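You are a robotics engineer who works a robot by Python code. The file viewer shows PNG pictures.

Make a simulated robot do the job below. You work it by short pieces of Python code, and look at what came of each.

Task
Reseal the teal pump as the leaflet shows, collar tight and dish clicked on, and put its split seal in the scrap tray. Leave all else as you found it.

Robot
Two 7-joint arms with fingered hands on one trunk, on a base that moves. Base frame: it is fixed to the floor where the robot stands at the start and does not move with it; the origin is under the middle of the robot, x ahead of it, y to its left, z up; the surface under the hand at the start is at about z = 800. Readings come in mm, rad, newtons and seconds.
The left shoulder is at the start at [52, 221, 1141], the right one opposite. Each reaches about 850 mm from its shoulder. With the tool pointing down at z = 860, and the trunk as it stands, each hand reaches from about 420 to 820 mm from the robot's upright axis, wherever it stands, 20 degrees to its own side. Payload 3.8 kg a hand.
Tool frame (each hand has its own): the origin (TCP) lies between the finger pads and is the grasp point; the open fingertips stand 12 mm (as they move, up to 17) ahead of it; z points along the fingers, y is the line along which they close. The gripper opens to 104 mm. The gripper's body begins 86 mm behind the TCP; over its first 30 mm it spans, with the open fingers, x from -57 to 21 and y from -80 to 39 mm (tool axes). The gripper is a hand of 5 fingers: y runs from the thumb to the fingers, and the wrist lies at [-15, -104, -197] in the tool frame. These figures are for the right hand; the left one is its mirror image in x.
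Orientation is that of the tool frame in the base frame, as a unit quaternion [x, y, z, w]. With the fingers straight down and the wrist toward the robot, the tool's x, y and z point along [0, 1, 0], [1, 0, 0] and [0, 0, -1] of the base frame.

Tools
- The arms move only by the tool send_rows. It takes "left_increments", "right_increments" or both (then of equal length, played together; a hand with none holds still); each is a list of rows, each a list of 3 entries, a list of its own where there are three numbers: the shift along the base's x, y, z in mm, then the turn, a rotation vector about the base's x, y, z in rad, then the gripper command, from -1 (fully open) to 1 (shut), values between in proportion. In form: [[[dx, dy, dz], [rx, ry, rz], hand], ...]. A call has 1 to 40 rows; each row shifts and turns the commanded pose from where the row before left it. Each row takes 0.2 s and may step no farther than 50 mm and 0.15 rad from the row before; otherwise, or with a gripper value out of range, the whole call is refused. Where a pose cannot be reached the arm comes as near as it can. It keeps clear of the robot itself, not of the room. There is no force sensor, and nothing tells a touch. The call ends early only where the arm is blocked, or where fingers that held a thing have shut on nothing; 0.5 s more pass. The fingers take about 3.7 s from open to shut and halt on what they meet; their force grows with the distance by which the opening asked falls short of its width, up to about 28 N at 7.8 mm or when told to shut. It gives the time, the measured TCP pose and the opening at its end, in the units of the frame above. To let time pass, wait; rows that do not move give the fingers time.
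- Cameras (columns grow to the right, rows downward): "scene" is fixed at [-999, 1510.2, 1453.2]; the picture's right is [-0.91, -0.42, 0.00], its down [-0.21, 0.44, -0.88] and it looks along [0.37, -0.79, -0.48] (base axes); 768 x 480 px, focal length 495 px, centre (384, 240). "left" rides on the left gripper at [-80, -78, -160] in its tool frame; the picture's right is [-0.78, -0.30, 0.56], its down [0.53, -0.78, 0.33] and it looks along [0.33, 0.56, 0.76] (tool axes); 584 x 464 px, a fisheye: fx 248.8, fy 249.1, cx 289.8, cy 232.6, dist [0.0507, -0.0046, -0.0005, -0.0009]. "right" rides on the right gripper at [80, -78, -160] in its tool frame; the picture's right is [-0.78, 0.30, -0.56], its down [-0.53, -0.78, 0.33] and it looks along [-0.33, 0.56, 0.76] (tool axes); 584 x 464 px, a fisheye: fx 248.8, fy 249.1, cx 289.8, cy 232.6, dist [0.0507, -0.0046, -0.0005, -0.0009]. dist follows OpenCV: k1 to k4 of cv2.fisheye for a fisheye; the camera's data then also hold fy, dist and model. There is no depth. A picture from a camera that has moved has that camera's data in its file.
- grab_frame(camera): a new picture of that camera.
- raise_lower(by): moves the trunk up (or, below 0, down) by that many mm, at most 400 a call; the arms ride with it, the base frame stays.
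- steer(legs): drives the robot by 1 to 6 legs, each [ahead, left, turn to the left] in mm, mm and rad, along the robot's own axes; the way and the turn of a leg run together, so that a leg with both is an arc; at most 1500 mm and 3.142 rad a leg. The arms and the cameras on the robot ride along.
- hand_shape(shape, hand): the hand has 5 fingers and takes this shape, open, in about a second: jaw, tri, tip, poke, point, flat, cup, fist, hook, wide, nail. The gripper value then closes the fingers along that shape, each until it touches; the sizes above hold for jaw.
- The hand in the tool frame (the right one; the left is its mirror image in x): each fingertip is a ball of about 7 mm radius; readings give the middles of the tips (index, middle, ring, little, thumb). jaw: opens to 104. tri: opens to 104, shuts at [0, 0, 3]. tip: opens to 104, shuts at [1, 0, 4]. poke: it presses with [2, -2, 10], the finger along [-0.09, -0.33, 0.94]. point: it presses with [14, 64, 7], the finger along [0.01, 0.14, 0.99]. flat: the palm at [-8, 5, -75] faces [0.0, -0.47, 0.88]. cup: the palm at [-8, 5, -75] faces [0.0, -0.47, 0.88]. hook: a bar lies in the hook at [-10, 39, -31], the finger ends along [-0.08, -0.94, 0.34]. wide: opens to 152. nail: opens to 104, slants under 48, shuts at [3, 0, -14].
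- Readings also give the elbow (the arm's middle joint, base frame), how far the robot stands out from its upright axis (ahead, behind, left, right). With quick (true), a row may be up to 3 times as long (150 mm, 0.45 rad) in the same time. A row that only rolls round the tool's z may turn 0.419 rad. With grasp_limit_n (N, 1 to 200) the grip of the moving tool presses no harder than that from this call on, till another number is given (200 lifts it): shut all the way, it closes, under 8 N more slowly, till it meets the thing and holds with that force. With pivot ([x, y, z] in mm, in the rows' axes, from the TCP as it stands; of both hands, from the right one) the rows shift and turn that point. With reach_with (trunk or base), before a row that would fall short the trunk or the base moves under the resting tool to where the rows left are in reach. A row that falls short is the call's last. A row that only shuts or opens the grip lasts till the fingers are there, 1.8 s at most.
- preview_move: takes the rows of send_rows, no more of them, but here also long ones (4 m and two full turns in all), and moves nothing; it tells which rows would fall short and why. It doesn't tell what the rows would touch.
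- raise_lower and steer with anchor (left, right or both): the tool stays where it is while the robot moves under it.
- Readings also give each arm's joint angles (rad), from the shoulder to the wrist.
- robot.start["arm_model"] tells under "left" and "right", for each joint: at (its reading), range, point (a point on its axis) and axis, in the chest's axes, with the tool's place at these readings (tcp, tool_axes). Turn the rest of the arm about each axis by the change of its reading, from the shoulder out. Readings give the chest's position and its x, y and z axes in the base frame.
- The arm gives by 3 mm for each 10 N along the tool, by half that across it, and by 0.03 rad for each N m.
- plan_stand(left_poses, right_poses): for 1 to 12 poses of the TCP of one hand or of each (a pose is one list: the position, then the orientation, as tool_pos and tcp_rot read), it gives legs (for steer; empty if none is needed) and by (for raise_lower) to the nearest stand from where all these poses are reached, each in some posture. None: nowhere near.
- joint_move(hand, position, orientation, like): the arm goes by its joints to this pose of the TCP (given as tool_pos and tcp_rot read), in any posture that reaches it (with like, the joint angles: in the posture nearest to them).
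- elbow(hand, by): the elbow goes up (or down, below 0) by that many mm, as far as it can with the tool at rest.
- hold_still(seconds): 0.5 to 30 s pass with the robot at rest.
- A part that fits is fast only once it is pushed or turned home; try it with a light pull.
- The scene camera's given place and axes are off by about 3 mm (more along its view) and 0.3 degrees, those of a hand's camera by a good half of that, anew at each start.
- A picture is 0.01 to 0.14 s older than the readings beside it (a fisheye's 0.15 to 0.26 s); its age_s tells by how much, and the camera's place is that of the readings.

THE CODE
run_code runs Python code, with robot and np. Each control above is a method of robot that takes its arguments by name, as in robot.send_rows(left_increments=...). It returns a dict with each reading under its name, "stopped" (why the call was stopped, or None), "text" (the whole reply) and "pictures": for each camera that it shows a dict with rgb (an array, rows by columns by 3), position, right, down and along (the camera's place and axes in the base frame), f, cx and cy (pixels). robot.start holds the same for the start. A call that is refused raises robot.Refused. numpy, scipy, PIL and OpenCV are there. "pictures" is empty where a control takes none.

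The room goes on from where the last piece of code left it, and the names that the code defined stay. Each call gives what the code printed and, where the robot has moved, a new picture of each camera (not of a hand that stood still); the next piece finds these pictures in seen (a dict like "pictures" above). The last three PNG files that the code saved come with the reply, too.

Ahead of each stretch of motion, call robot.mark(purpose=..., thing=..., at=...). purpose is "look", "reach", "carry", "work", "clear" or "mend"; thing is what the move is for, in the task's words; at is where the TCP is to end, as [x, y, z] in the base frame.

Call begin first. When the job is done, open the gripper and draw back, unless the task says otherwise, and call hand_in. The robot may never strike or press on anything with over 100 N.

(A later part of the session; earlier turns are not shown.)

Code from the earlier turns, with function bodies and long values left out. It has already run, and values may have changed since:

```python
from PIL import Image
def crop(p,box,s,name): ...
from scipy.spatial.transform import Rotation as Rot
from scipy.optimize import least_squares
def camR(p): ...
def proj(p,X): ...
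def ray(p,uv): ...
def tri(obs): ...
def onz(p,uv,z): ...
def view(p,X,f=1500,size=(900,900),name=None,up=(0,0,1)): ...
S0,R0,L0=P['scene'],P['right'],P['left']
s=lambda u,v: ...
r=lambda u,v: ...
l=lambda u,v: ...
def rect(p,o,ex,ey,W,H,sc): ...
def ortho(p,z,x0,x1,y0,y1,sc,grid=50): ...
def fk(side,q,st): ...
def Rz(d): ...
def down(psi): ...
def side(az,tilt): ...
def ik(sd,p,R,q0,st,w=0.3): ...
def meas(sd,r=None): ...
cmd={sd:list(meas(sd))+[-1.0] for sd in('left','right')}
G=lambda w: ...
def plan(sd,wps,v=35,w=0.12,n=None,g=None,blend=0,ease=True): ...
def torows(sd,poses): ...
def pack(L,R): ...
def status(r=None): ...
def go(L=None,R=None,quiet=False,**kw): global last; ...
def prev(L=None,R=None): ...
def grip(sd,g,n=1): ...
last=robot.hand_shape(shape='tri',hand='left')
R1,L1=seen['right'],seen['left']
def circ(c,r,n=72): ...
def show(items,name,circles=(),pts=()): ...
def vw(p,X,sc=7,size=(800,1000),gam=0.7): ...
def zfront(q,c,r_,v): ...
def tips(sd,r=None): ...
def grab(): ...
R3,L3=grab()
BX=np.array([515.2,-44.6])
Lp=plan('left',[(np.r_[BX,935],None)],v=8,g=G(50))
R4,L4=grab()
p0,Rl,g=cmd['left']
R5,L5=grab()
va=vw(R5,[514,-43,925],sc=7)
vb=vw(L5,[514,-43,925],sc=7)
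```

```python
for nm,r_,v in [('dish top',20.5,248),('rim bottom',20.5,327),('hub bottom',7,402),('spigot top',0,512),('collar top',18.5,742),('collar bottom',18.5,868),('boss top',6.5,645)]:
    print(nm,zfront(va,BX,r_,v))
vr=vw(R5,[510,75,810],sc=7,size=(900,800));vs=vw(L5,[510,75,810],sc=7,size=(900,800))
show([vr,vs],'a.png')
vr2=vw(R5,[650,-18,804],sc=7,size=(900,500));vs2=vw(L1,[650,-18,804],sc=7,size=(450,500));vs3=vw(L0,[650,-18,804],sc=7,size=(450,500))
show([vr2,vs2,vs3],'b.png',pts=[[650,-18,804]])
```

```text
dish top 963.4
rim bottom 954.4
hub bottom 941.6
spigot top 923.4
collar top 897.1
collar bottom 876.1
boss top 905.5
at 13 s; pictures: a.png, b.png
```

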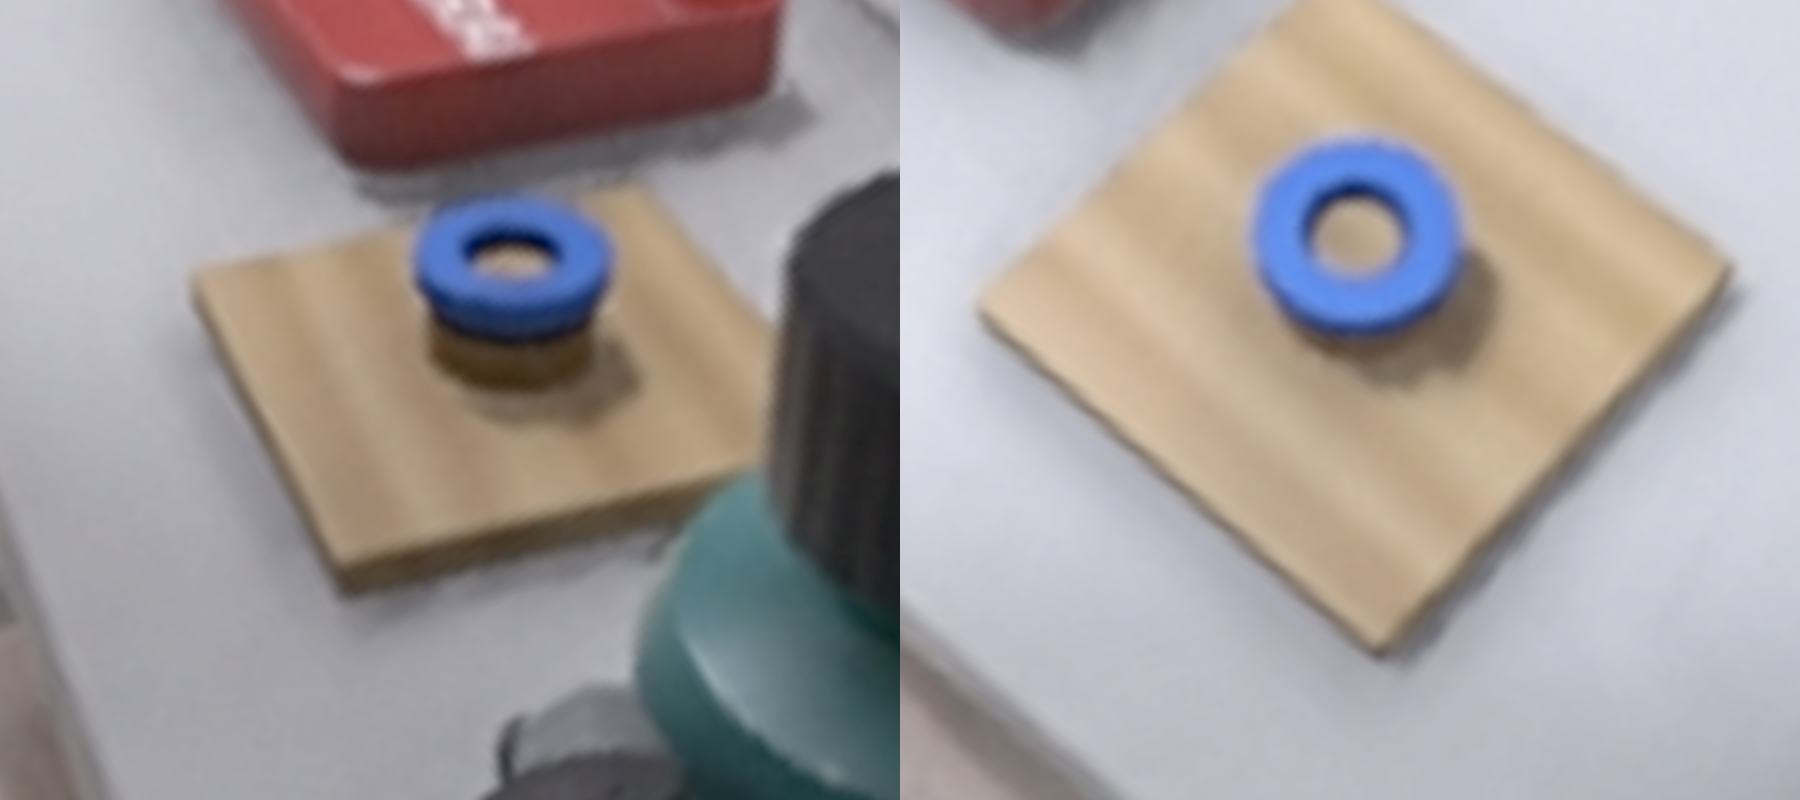

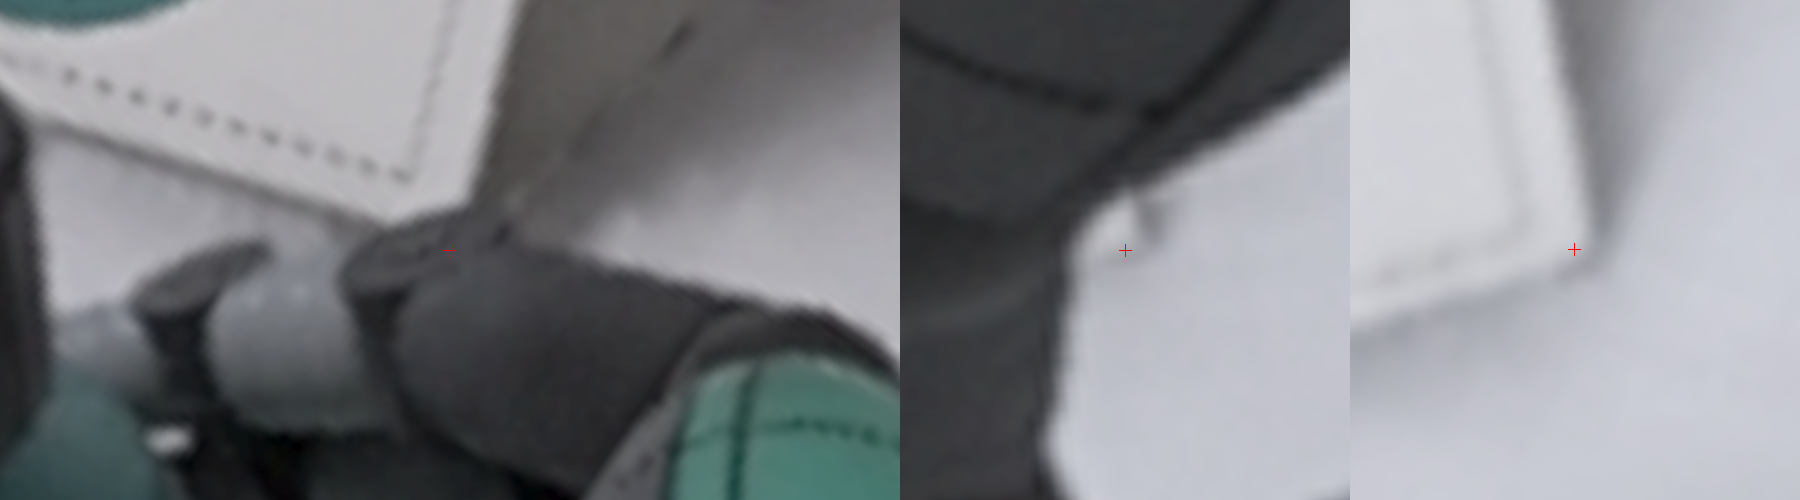

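```python
Xc,e=tri([(vr,(338,566)),(vs,(481,648))]);print(Xc,e,zfront(vr,Xc,0,598))
print(tri([(vr,(513,248)),(vs,(457,231))]))
DP=np.array([606,0.])
robot.mark(purpose='carry',thing='dish',at=[*DP,827])
Lp=plan('left',[([590,-8,960],None),(np.r_[DP,910],None),(np.r_[DP,832],None)],v=28,blend=1)
Lp+=[(np.r_[DP,z],Lp[-1][1],1.0) for z in(829.5,828,827)]
go(Lp);print(last['left_fingertips'])
R6,L6=grab()
va=vw(R6,np.r_[DP,820],sc=8,size=(800,700));vb=vw(L6,np.r_[DP,820],sc=8,size=(800,700))
show([va,vb],'a.png',[(np.r_[DP,826],20.5),(np.r_[DP,804.2],7)],list(tips('left')))
```

```text
[485.3  47.5 807.5] [ 4.8 -1.6 -3.9  3.7] 801.9
(array([524.3,  87. , 825.8]), array([ 2.1, -0.7, -1.7,  1.4]))
left [605.2   1.2 827.1] err [-0.8  1.2  0.1] rot [0.002 0.001 0.   ] w 32.1 q [1.201, 0.358, -1.089, 1.229, 1.241, -1.04, -0.368]
right [515.4 -44.4 850.8] err [ 0.3 -0.2  0. ] rot [-0.001 -0.003  0.002] w 44.6 q [0.435, 0.824, -0.731, 1.873, -1.944, 0.241, -2.208]
t 15.9 stopped None
[[-9.5, 23.4, 3.9], [8.5, 25.3, 4.4], [25.2, -5.6, -66.1], [37.3, -5.6, -70.7], [0.3, -23.9, 2.3]]
at 16 s; pictures: scene, left, a.png
```

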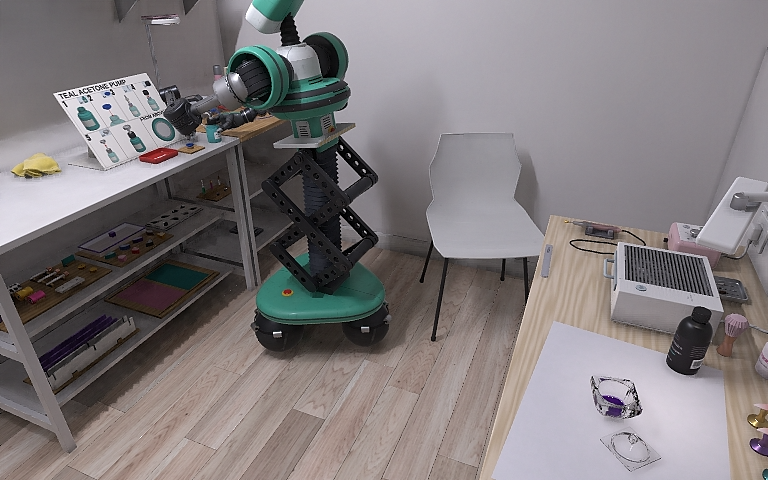

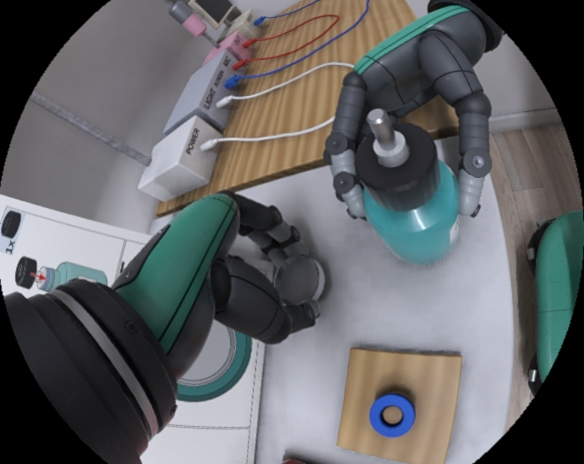

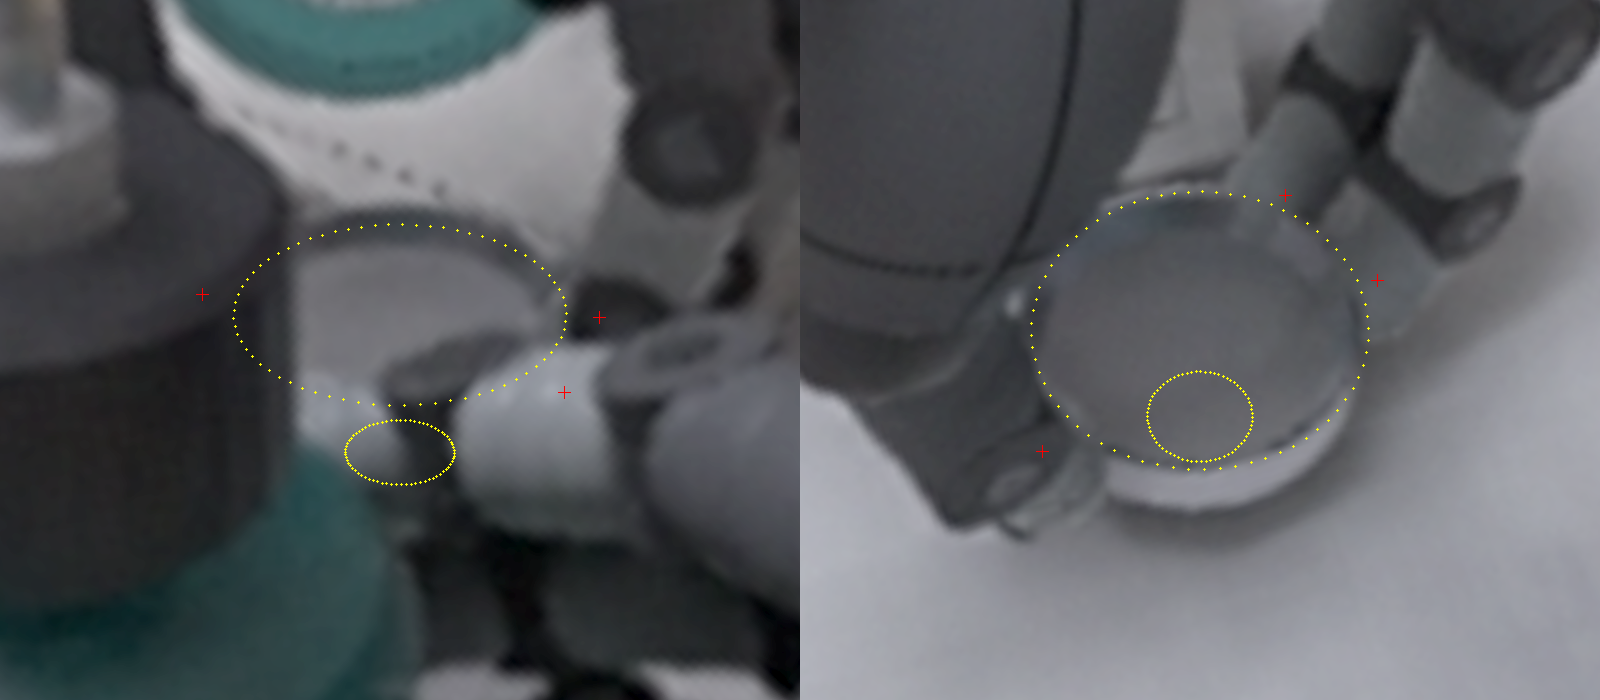

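```python
def touch_down(sd,step=1.2,nmax=4,thr=0.15):
    t0=np.array(last[sd+'_fingertips'])[[0,1,4]]
    for i in range(nmax):
        p,R,g=cmd[sd];ps=[(p-[0,0,step],R,g)]
        go(**{sd[0].upper():ps},quiet=True)
        d=np.array(last[sd+'_fingertips'])[[0,1,4]]-t0
        print(cmd[sd][0].round(1),(meas(sd)[0]-cmd[sd][0]).round(1),d.round(1).tolist())
        if np.abs(d).max()>thr: return True
    return False
touch_down('left',1.5,3)
```

```text
[606.    0.  825.5] [-0.7  1.1  1.6] [[0.0, 0.0, 0.0], [0.0, 0.0, 0.0], [0.0, 0.0, 0.0]]
[606.   0. 824.] [-0.2  1.9 -0.6] [[0.0, 0.0, 0.0], [0.0, 0.0, 0.0], [0.0, 0.0, 0.0]]
[606.    0.  822.5] [-0.6 -0.3 -0.1] [[0.0, 0.0, 0.0], [0.0, 0.0, 0.0], [0.0, 0.0, 0.0]]
at 17 s; pictures: scene, left
```

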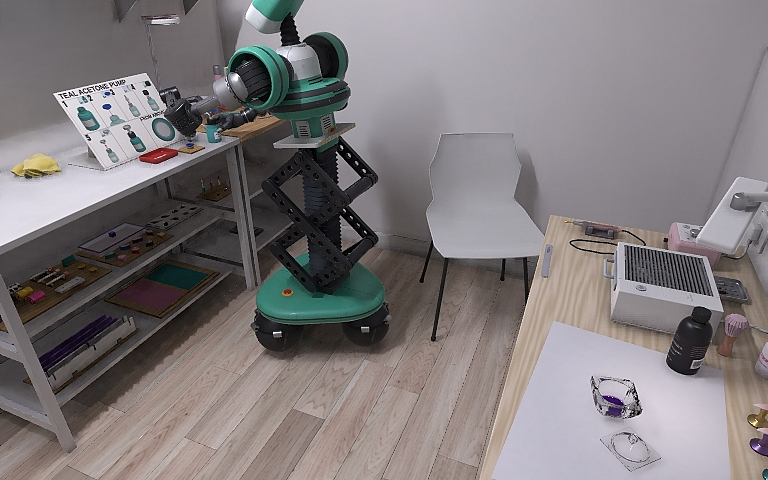

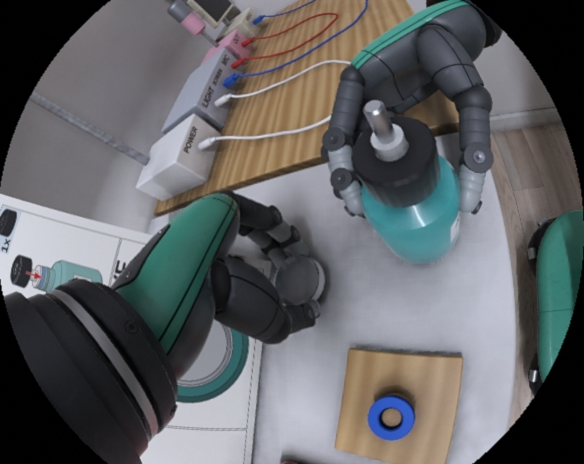

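```python
R7,L7=grab()
def c2(p,box,s): return np.array(Image.fromarray(p['rgb']).crop(box).resize(((box[2]-box[0])*s,(box[3]-box[1])*s),Image.BICUBIC))
Image.fromarray((255*(np.hstack([c2(p,(260,240,340,330),7) for p in(L5,L6,L7)])/255.)**.6).astype(np.uint8)).save('a.png')
def bluec(p,X,sc=8,rad=24):
    q=view(p,X,f=sc*np.linalg.norm(np.array(X)-p['position']),size=(2*rad*sc,2*rad*sc))
    return q
qs=[vw(p,[523,86,815],sc=4,size=(500,500)) for p in (R0,R1,R5,L0,L1,L7)]
Image.fromarray(np.vstack([np.hstack([q['rgb'] for q in qs[:3]]),np.hstack([q['rgb'] for q in qs[3:]])])).save('b.png')
Sx=robot.grab_frame(camera='scene')['pictures']['scene']
crop(Sx,(160,110,240,165),14,'c.png')
```

```text
at 17 s; pictures: a.png, b.png, c.png
```

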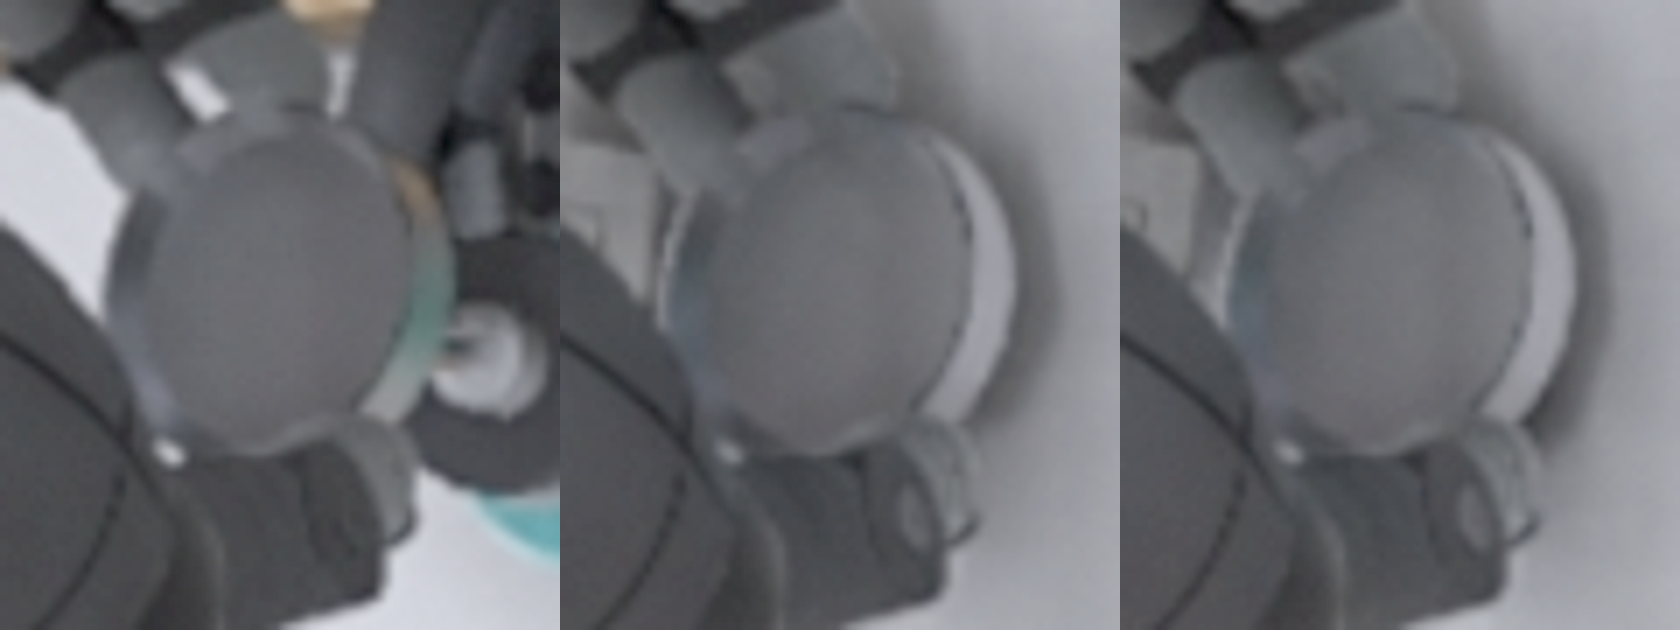

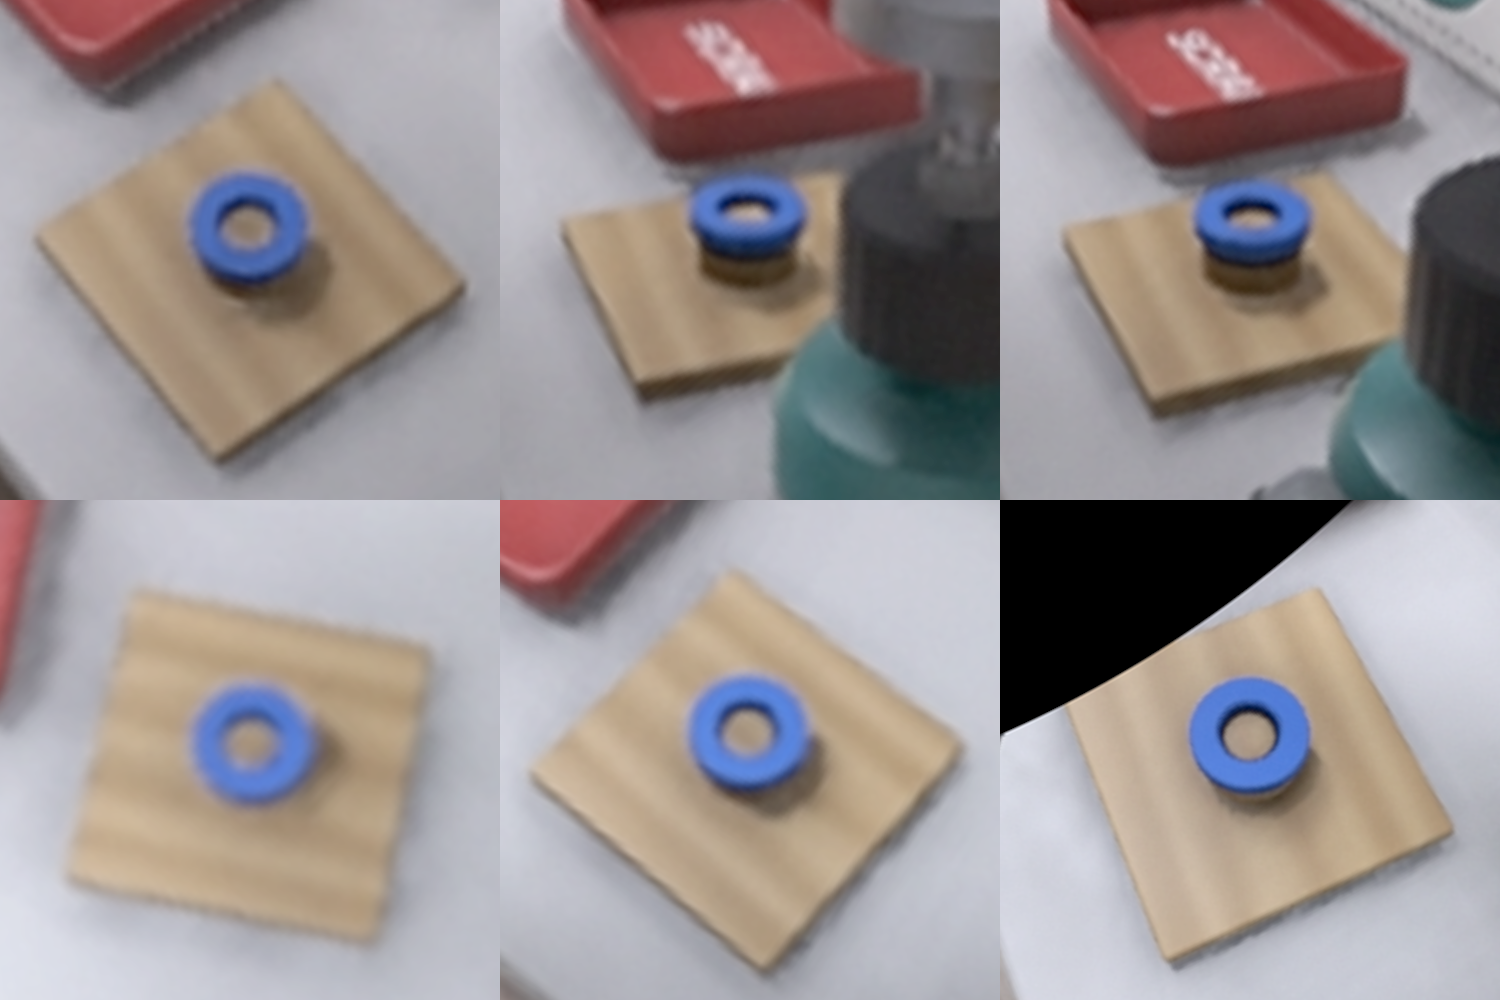

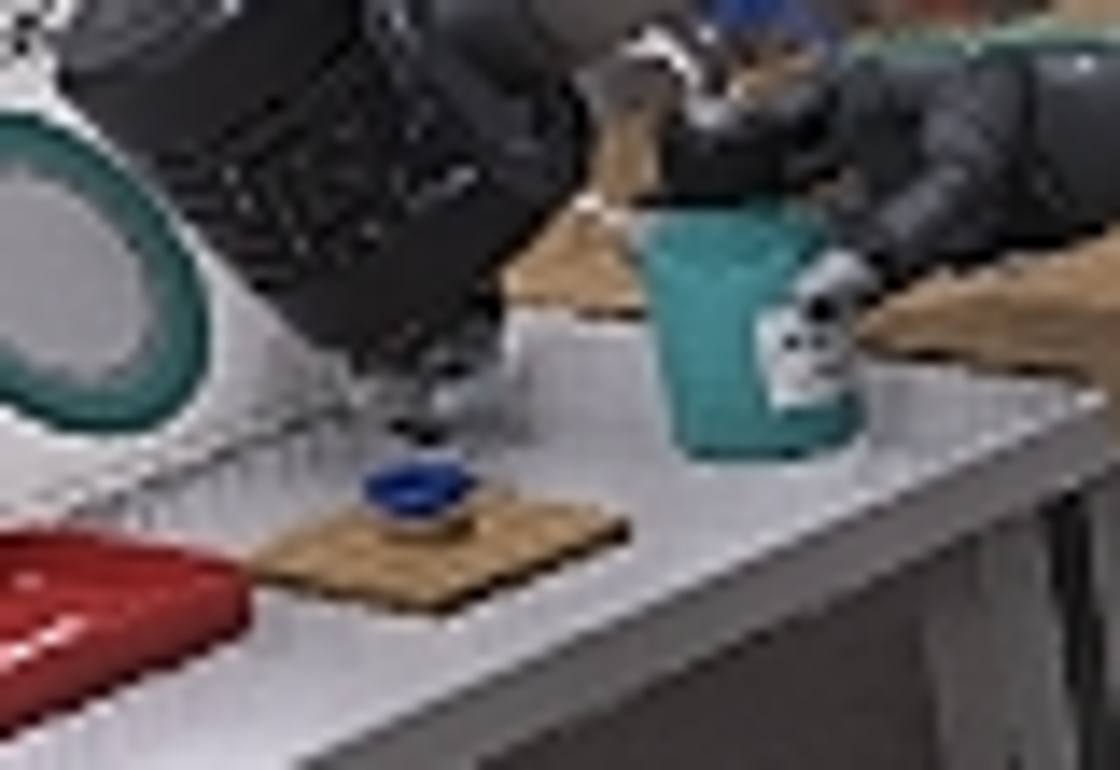

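```python
raw=[R0,R1,R5,L0,L1,L7];sides=[0,0,0,1,1,1]
O=[dict(A=(36,238),B=(220,459),C=(466,284),D=(276,77),S=(249,226)),
dict(A=(62,219),B=(141,384),S=(248,207),Bb=(143,403)),
dict(A=(63,231),B=(155,401),D=(326,173),S=(253,214),Bb=(157,419)),
dict(A=(67,378),B=(377,443),C=(432,150),D=(134,88),S=(252,242)),
dict(A=(30,272),B=(266,470),C=(463,244),D=(233,67),S=(248,229)),
dict(B=(169,460),C=(453,330),D=(317,86),S=(250,233))]
obs=[(i,k,camR(raw[i]).T@ray(qs[i],uv)) for i,o in enumerate(O) for k,uv in o.items()]
# dish centre before it was touched
obs+=[(0,'T',camR(R0).T@ray(R0,r(613,811))),(3,'T',camR(L0).T@ray(L0,l(1197,592))),
      (1,'T',camR(R1).T@ray(vw(R1,[514,-43,880]),(410,130))),(4,'T',camR(L1).T@ray(vw(L1,[514,-43,880]),(410,322)))]
def unpack(x):
    pts=dict(A=np.r_[x[0:2],x[8]],B=np.r_[x[2:4],x[8]],C=np.r_[x[4:6],x[8]],D=np.r_[x[6:8],x[8]],Bb=np.r_[x[2:4],x[9]],S=x[10:13],T=x[13:16])
    return pts,x[16:28].reshape(2,6),x[28:].reshape(-1,6)
def res(x):
    pts,M,N=unpack(x);o=[]
    for i,k,d in obs:
        e=M[sides[i]]+N[i];Rc=camR(raw[i]);c=Rot.from_rotvec(e[3:]/1000).as_matrix().T@(Rc.T@(pts[k]-raw[i]['position'])-e[:3])
        o+=list((c/np.linalg.norm(c)-d)/0.0015)
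    return np.r_[o,(M/[1.3,1.3,1.8,2.5,2.5,2.5]).ravel(),(N/[.5,.5,.5,1.2,1.2,1.2]).ravel()]
x0=np.r_[485,124,485,47,560,47,560,124,808,802,523,86,826,514,-44,935,np.zeros(48)]
o=least_squares(res,x0);pts,M,N=unpack(o.x);sd_=np.sqrt(np.diag(np.linalg.inv(o.jac.T@o.jac)))
print({k:v.round(1) for k,v in pts.items()},M.round(1),N.round(1),o.cost,sd_[:16].round(1),sep='\n')
```

```text
{'A': array([484.9, 125.6, 805.9]), 'B': array([486.1,  47.1, 805.9]), 'C': array([564.1,  48.2, 805.9]), 'D': array([563.8, 127.7, 805.9]), 'Bb': array([486.1,  47.1, 800.6]), 'S': array([524.4,  86.6, 823.8]), 'T': array([516.4, -44.5, 933.1])}
[[ 1.4 -0.   0.4 -0.3  0.6 -0.6]
 [-0.8 -0.4  0.   0.7 -1.7 -1.4]]
[[-0.   0.1 -0.1 -0.2 -0.6  0.1]
 [ 0.5 -0.1  0.2  0.2  1.3 -0.4]
 [-0.3 -0.  -0.1 -0.1 -0.5  0.2]
 [-0.2  0.   0.1 -0.2 -0.9  0.1]
 [ 0.3  0.3  0.2  0.   0.5 -0.6]
 [-0.2 -0.4 -0.2  0.3  0.   0.2]]
12.884242536048916
[0.9 1.  0.8 0.8 1.1 0.8 1.1 1.1 1.3 1.4 0.9 0.9 1.3 0.9 0.7 1. ]
at 17 s; pictures: none, as the robot has not moved
```

```python
MC={'right':M[0].copy(),'left':M[1].copy()}
def cal(p,sd):
    e=MC[sd];Rc=camR(p);q=dict(p);q['position']=p['position']+Rc@e[:3];Rn=Rc@Rot.from_rotvec(e[3:]/1000).as_matrix()
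    q['right'],q['down'],q['along']=Rn.T;return q
def grab(): return tuple(cal(robot.grab_frame(camera=s_)['pictures'][s_],s_) for s_ in('right','left'))
def look(X,sc=7,size=(800,800),circles=(),pts=(),name='a.png'):
    global va,vb,RR,LL
    RR,LL=grab();va=vw(RR,X,sc=sc,size=size);vb=vw(LL,X,sc=sc,size=size);show([va,vb],name,circles,pts)
dish_park=cmd['left'][0].copy()
robot.mark(purpose='clear',thing='dish',at=[*DP,860])
go(grip('left',G(56)),quiet=True)
go(plan('left',[(np.r_[DP,860],None)],v=14))
look(np.r_[DP,820],circles=[(np.r_[DP,822],20.5)])
va=vw(RR,[516,-44,900]);vb=vw(LL,[516,-44,900]);show([va,vb],'b.png',[(np.r_[516.4,-44.6,896],18.5)],[[516.4,-44.6,922]])
```

```text
left [6.060e+02 1.000e-01 8.599e+02] err [ 0.   0.1 -0.1] rot [0. 0. 0.] w 56.1 q [1.241, 0.367, -1.065, 1.267, 1.246, -1.101, -0.332]
right [515.4 -44.3 850.9] err [ 0.3 -0.1  0.1] rot [-0.001 -0.003  0.002] w 44.3 q [0.435, 0.824, -0.731, 1.873, -1.944, 0.241, -2.208]
t 20.5 stopped None
at 20 s; pictures: scene, left, a.png, b.png
```

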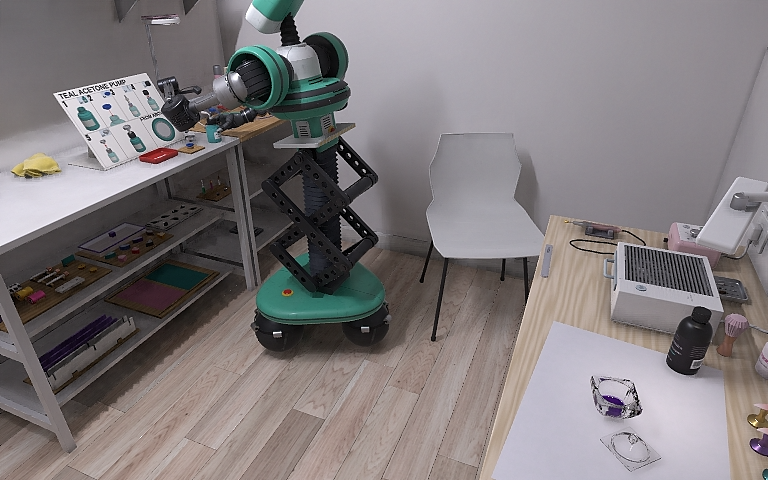

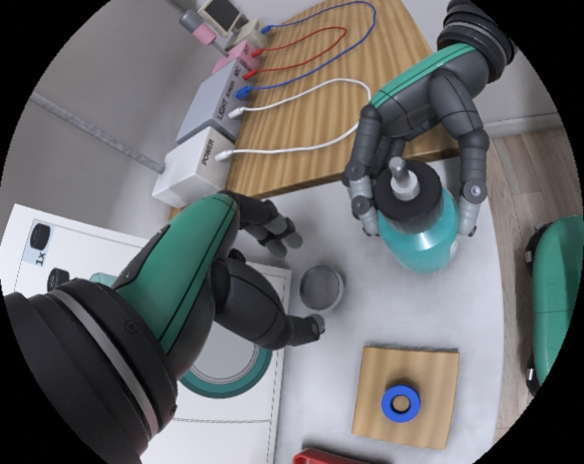

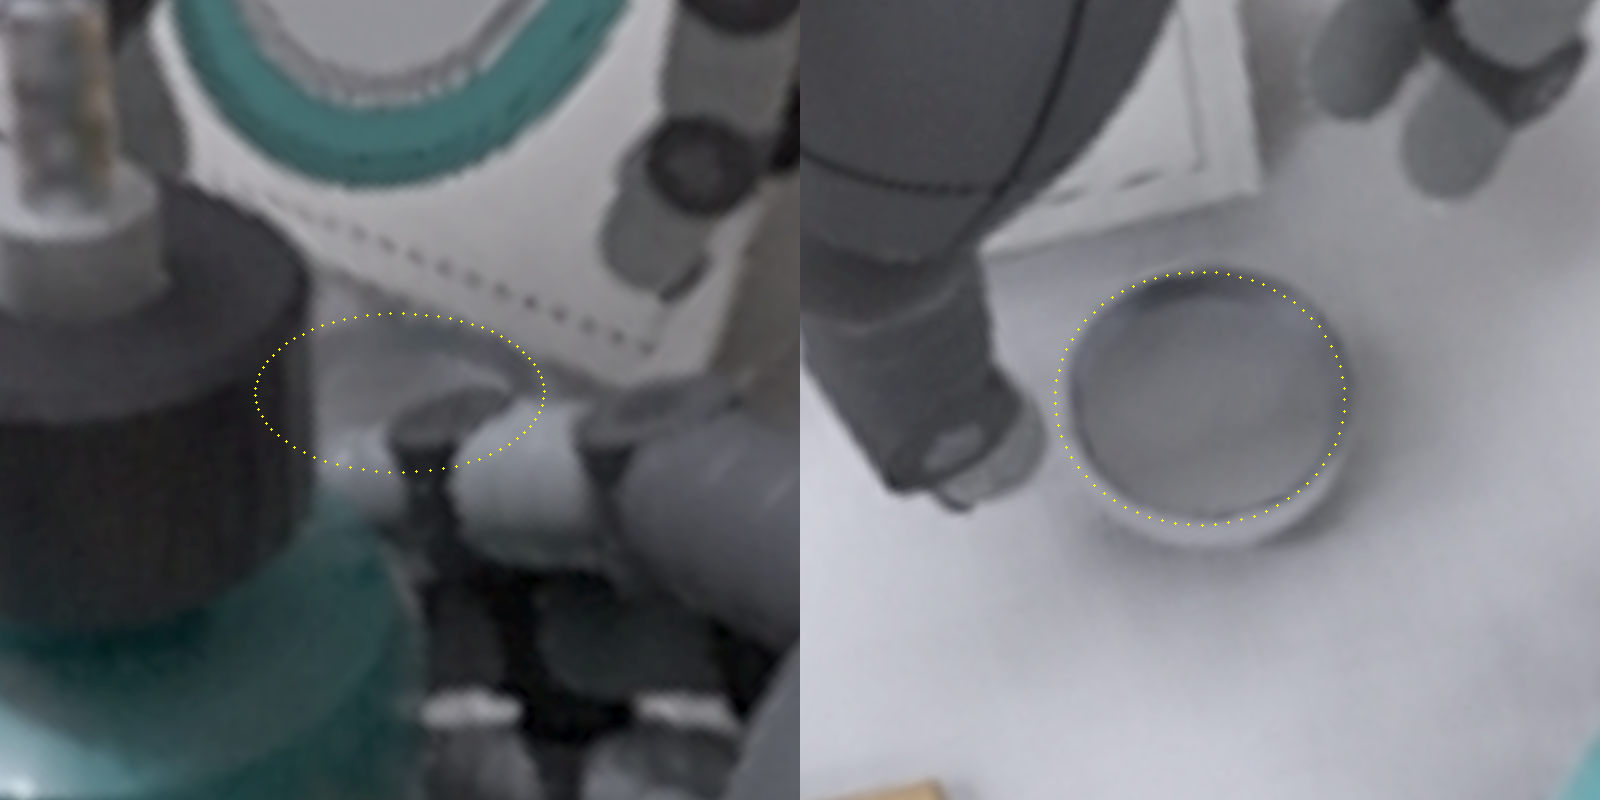

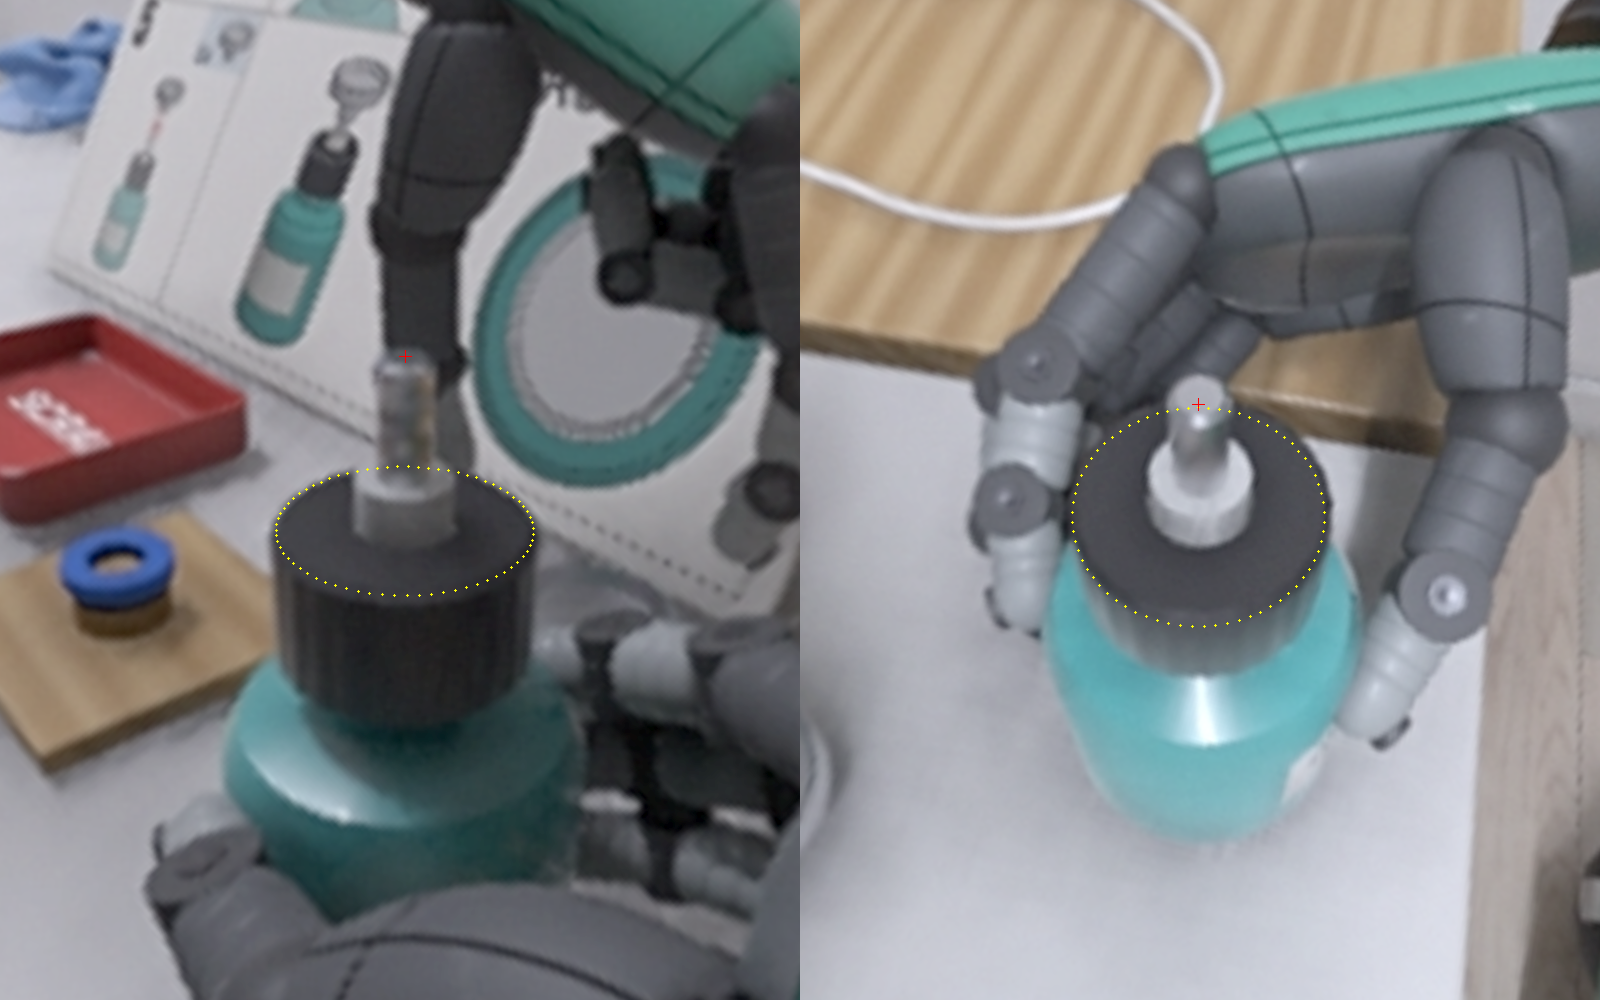

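```python
np.set_printoptions(suppress=True)
print('spigot',tri([(va,(403,360)),(vb,(399,398))]),'collar',tri([(va,(405,530)),(vb,(401,507))]))
print('lamp',tri([(S0,(160,20)),(L1,(38,128))]))
BX=np.array([516.0,-44.8])
Lp=plan('left',[([590,-8,935],down(-85)),(np.r_[BX,950],down(-130)),(np.r_[BX,892],down(-140))],v=30,w=.13,blend=1,g=G(52))
st_=[(np.r_[BX,892],down(a),G(52)) for a in np.linspace(-140,20,11)[1:]]
print(len(Lp),np.array([p for p,_,_ in Lp]).round());prev(Lp+st_)
```

```text
spigot (array([516.1, -45.2, 922. ]), array([ 3.4, -1.8,  2.5,  2.6])) collar (array([516.1, -45.3, 895.7]), array([ 0.8, -0.4,  0.7,  0.6]))
lamp (array([ 887.4, -210.4, 1253.5]), array([ 0.5, -0.8,  0.2,  0.3]))
14 [[605.  -1. 867.]
 [601.  -2. 881.]
 [597.  -5. 902.]
 [592.  -7. 922.]
 [584. -11. 934.]
 [573. -16. 938.]
 [562. -22. 941.]
 [550. -28. 943.]
 [539. -33. 945.]
 [527. -39. 948.]
 [519. -43. 941.]
 [516. -45. 921.]
 [516. -45. 901.]
 [516. -45. 892.]]
every row is in reach
left fingertips at the last pose, as now bent (base frame): [[552.0, -40.0, 888.0], [546.0, -24.0, 888.0], [501.0, -23.0, 948.0], [496.0, -13.0, 954.0], [482.0, -57.0, 889.0]]
at 20 s; pictures: scene
```

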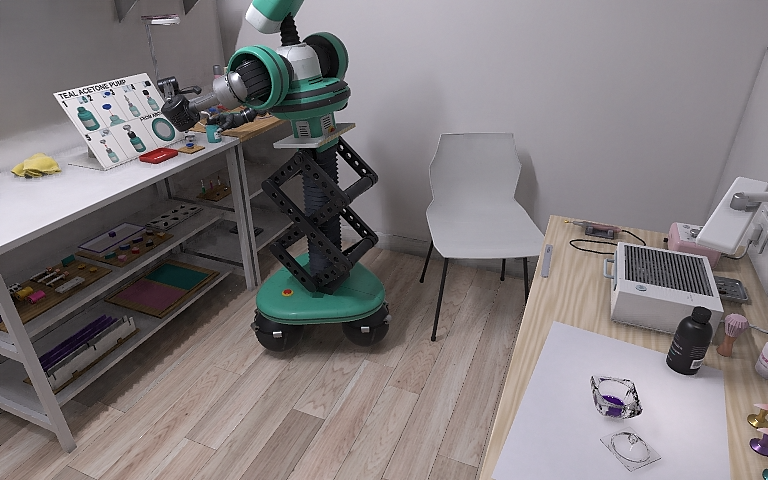

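```python
BX=np.array([516.0,-45.0])
robot.mark(purpose='reach',thing='collar',at=[*BX,891])
Lp=plan('left',[([590,-8,942],down(-85)),(np.r_[BX,955],down(-130)),(np.r_[BX,891],down(-140))],v=30,w=.13,blend=1,g=G(52))
go(Lp,grasp_limit_n=200)
go(grip('left',1.0));print(last['left_fingertips'])
look(np.r_[BX,885],circles=[(np.r_[BX,895.7],18.5)])
```

```text
left [514.8 -44.3 891.5] err [-1.2  0.7  0.5] rot [-0.004 -0.     0.002] w 51.6 q [1.405, 0.017, -1.072, 0.82, 1.655, -1.773, -1.648]
right [515.3 -44.4 850.9] err [ 0.2 -0.2  0.1] rot [-0.001 -0.003  0.002] w 44.3 q [0.435, 0.824, -0.731, 1.873, -1.944, 0.241, -2.208]
t 23.6 stopped None
left [514.7 -42.4 889.6] err [-1.3  2.6 -1.4] rot [-0.003 -0.001  0.005] w 28.0 q [1.405, 0.019, -1.07, 0.822, 1.653, -1.773, -1.646]
right [515.4 -44.5 850.9] err [ 0.3 -0.3  0.1] rot [-0.    -0.002  0.001] w 44.3 q [0.433, 0.826, -0.73, 1.874, -1.946, 0.241, -2.208]
t 25.3 stopped None
[[-7.8, 20.4, 4.2], [9.1, 22.1, 4.1], [24.9, -7.1, -60.5], [36.8, -6.6, -65.9], [-0.3, -23.7, 3.1]]
at 25 s; pictures: scene, left, a.png
```

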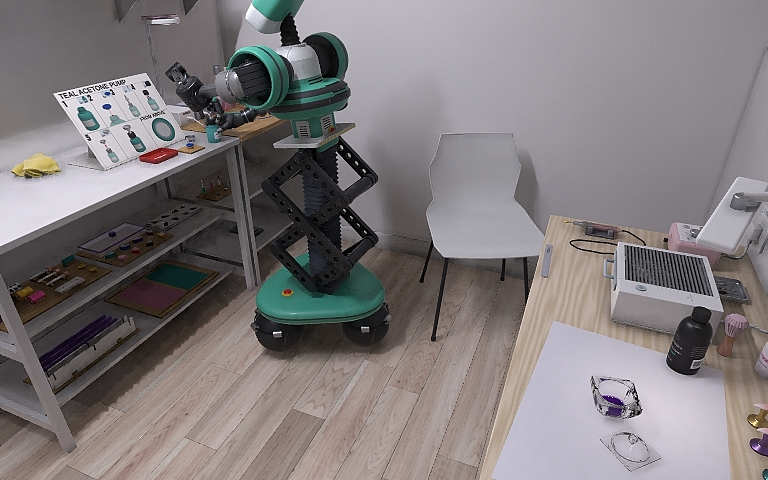

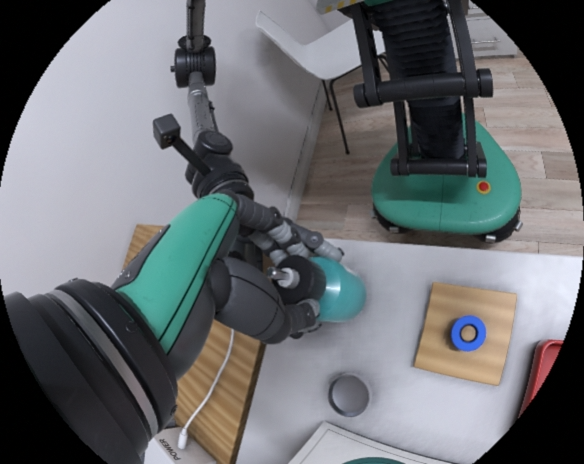

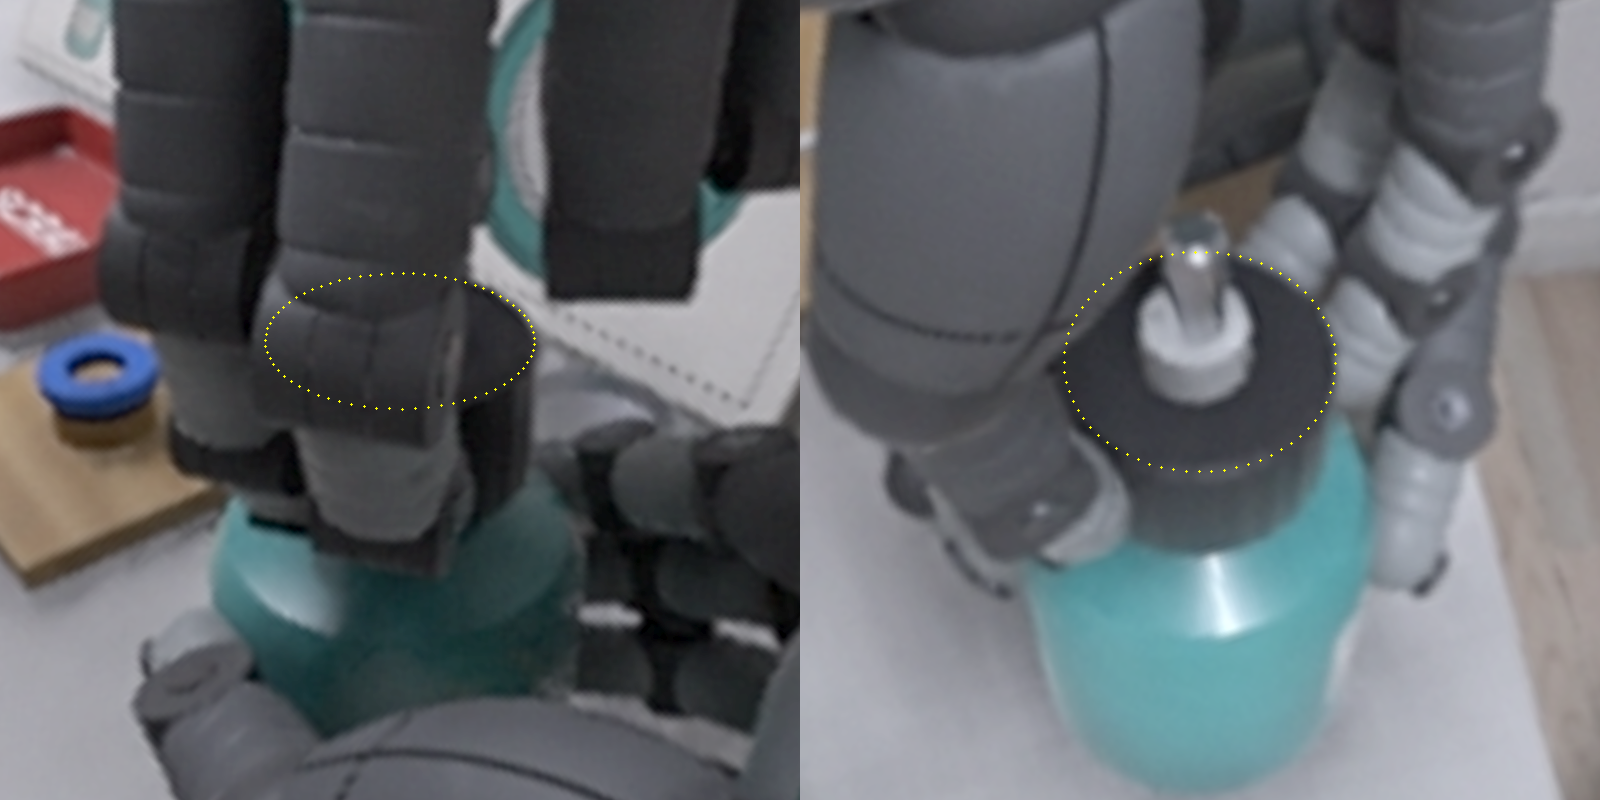

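```python
robot.mark(purpose='work',thing='collar',at=[*BX,892])
def psi_now():
    y=cmd['left'][1][:,1];return np.degrees(np.arctan2(y[1],y[0]))
def turn(a1,dz=0,step=12,g=None,xy=None):
    p,R,g0=cmd['left'];a0=psi_now();n=int(np.ceil(abs(a1-a0)/step))+1
    wt=np.ones(n);wt[[0,-1]]=.5;s_=np.cumsum(wt)/wt.sum()
    d=np.r_[(0,0) if xy is None else np.array(xy)-p[:2],dz]
    return [(p+d*f,down(a0+(a1-a0)*f),g0 if g is None else g) for f in s_]
go(turn(-60,0.7,step=10));print(last['left_fingertips'])
look(np.r_[BX,870],circles=[(np.r_[BX,895.7],18.5)])
```

```text
left [515.8 -45.9 890.8] err [-0.2 -0.9 -0.9] rot [-0.004 -0.001  0.   ] w 27.7 q [1.203, 0.438, -1.098, 1.677, 1.108, -1.182, 0.019]
right [515.8 -44.2 851.3] err [ 0.7 -0.   0.5] rot [-0.001  0.001  0.002] w 44.4 q [0.436, 0.826, -0.731, 1.873, -1.943, 0.244, -2.206]
t 27.6 stopped None
[[-9.1, 20.8, 3.8], [9.1, 22.1, 4.1], [25.1, -3.7, -66.9], [37.1, -4.5, -70.4], [-0.6, -24.0, 2.9]]
at 28 s; pictures: scene, left, a.png
```

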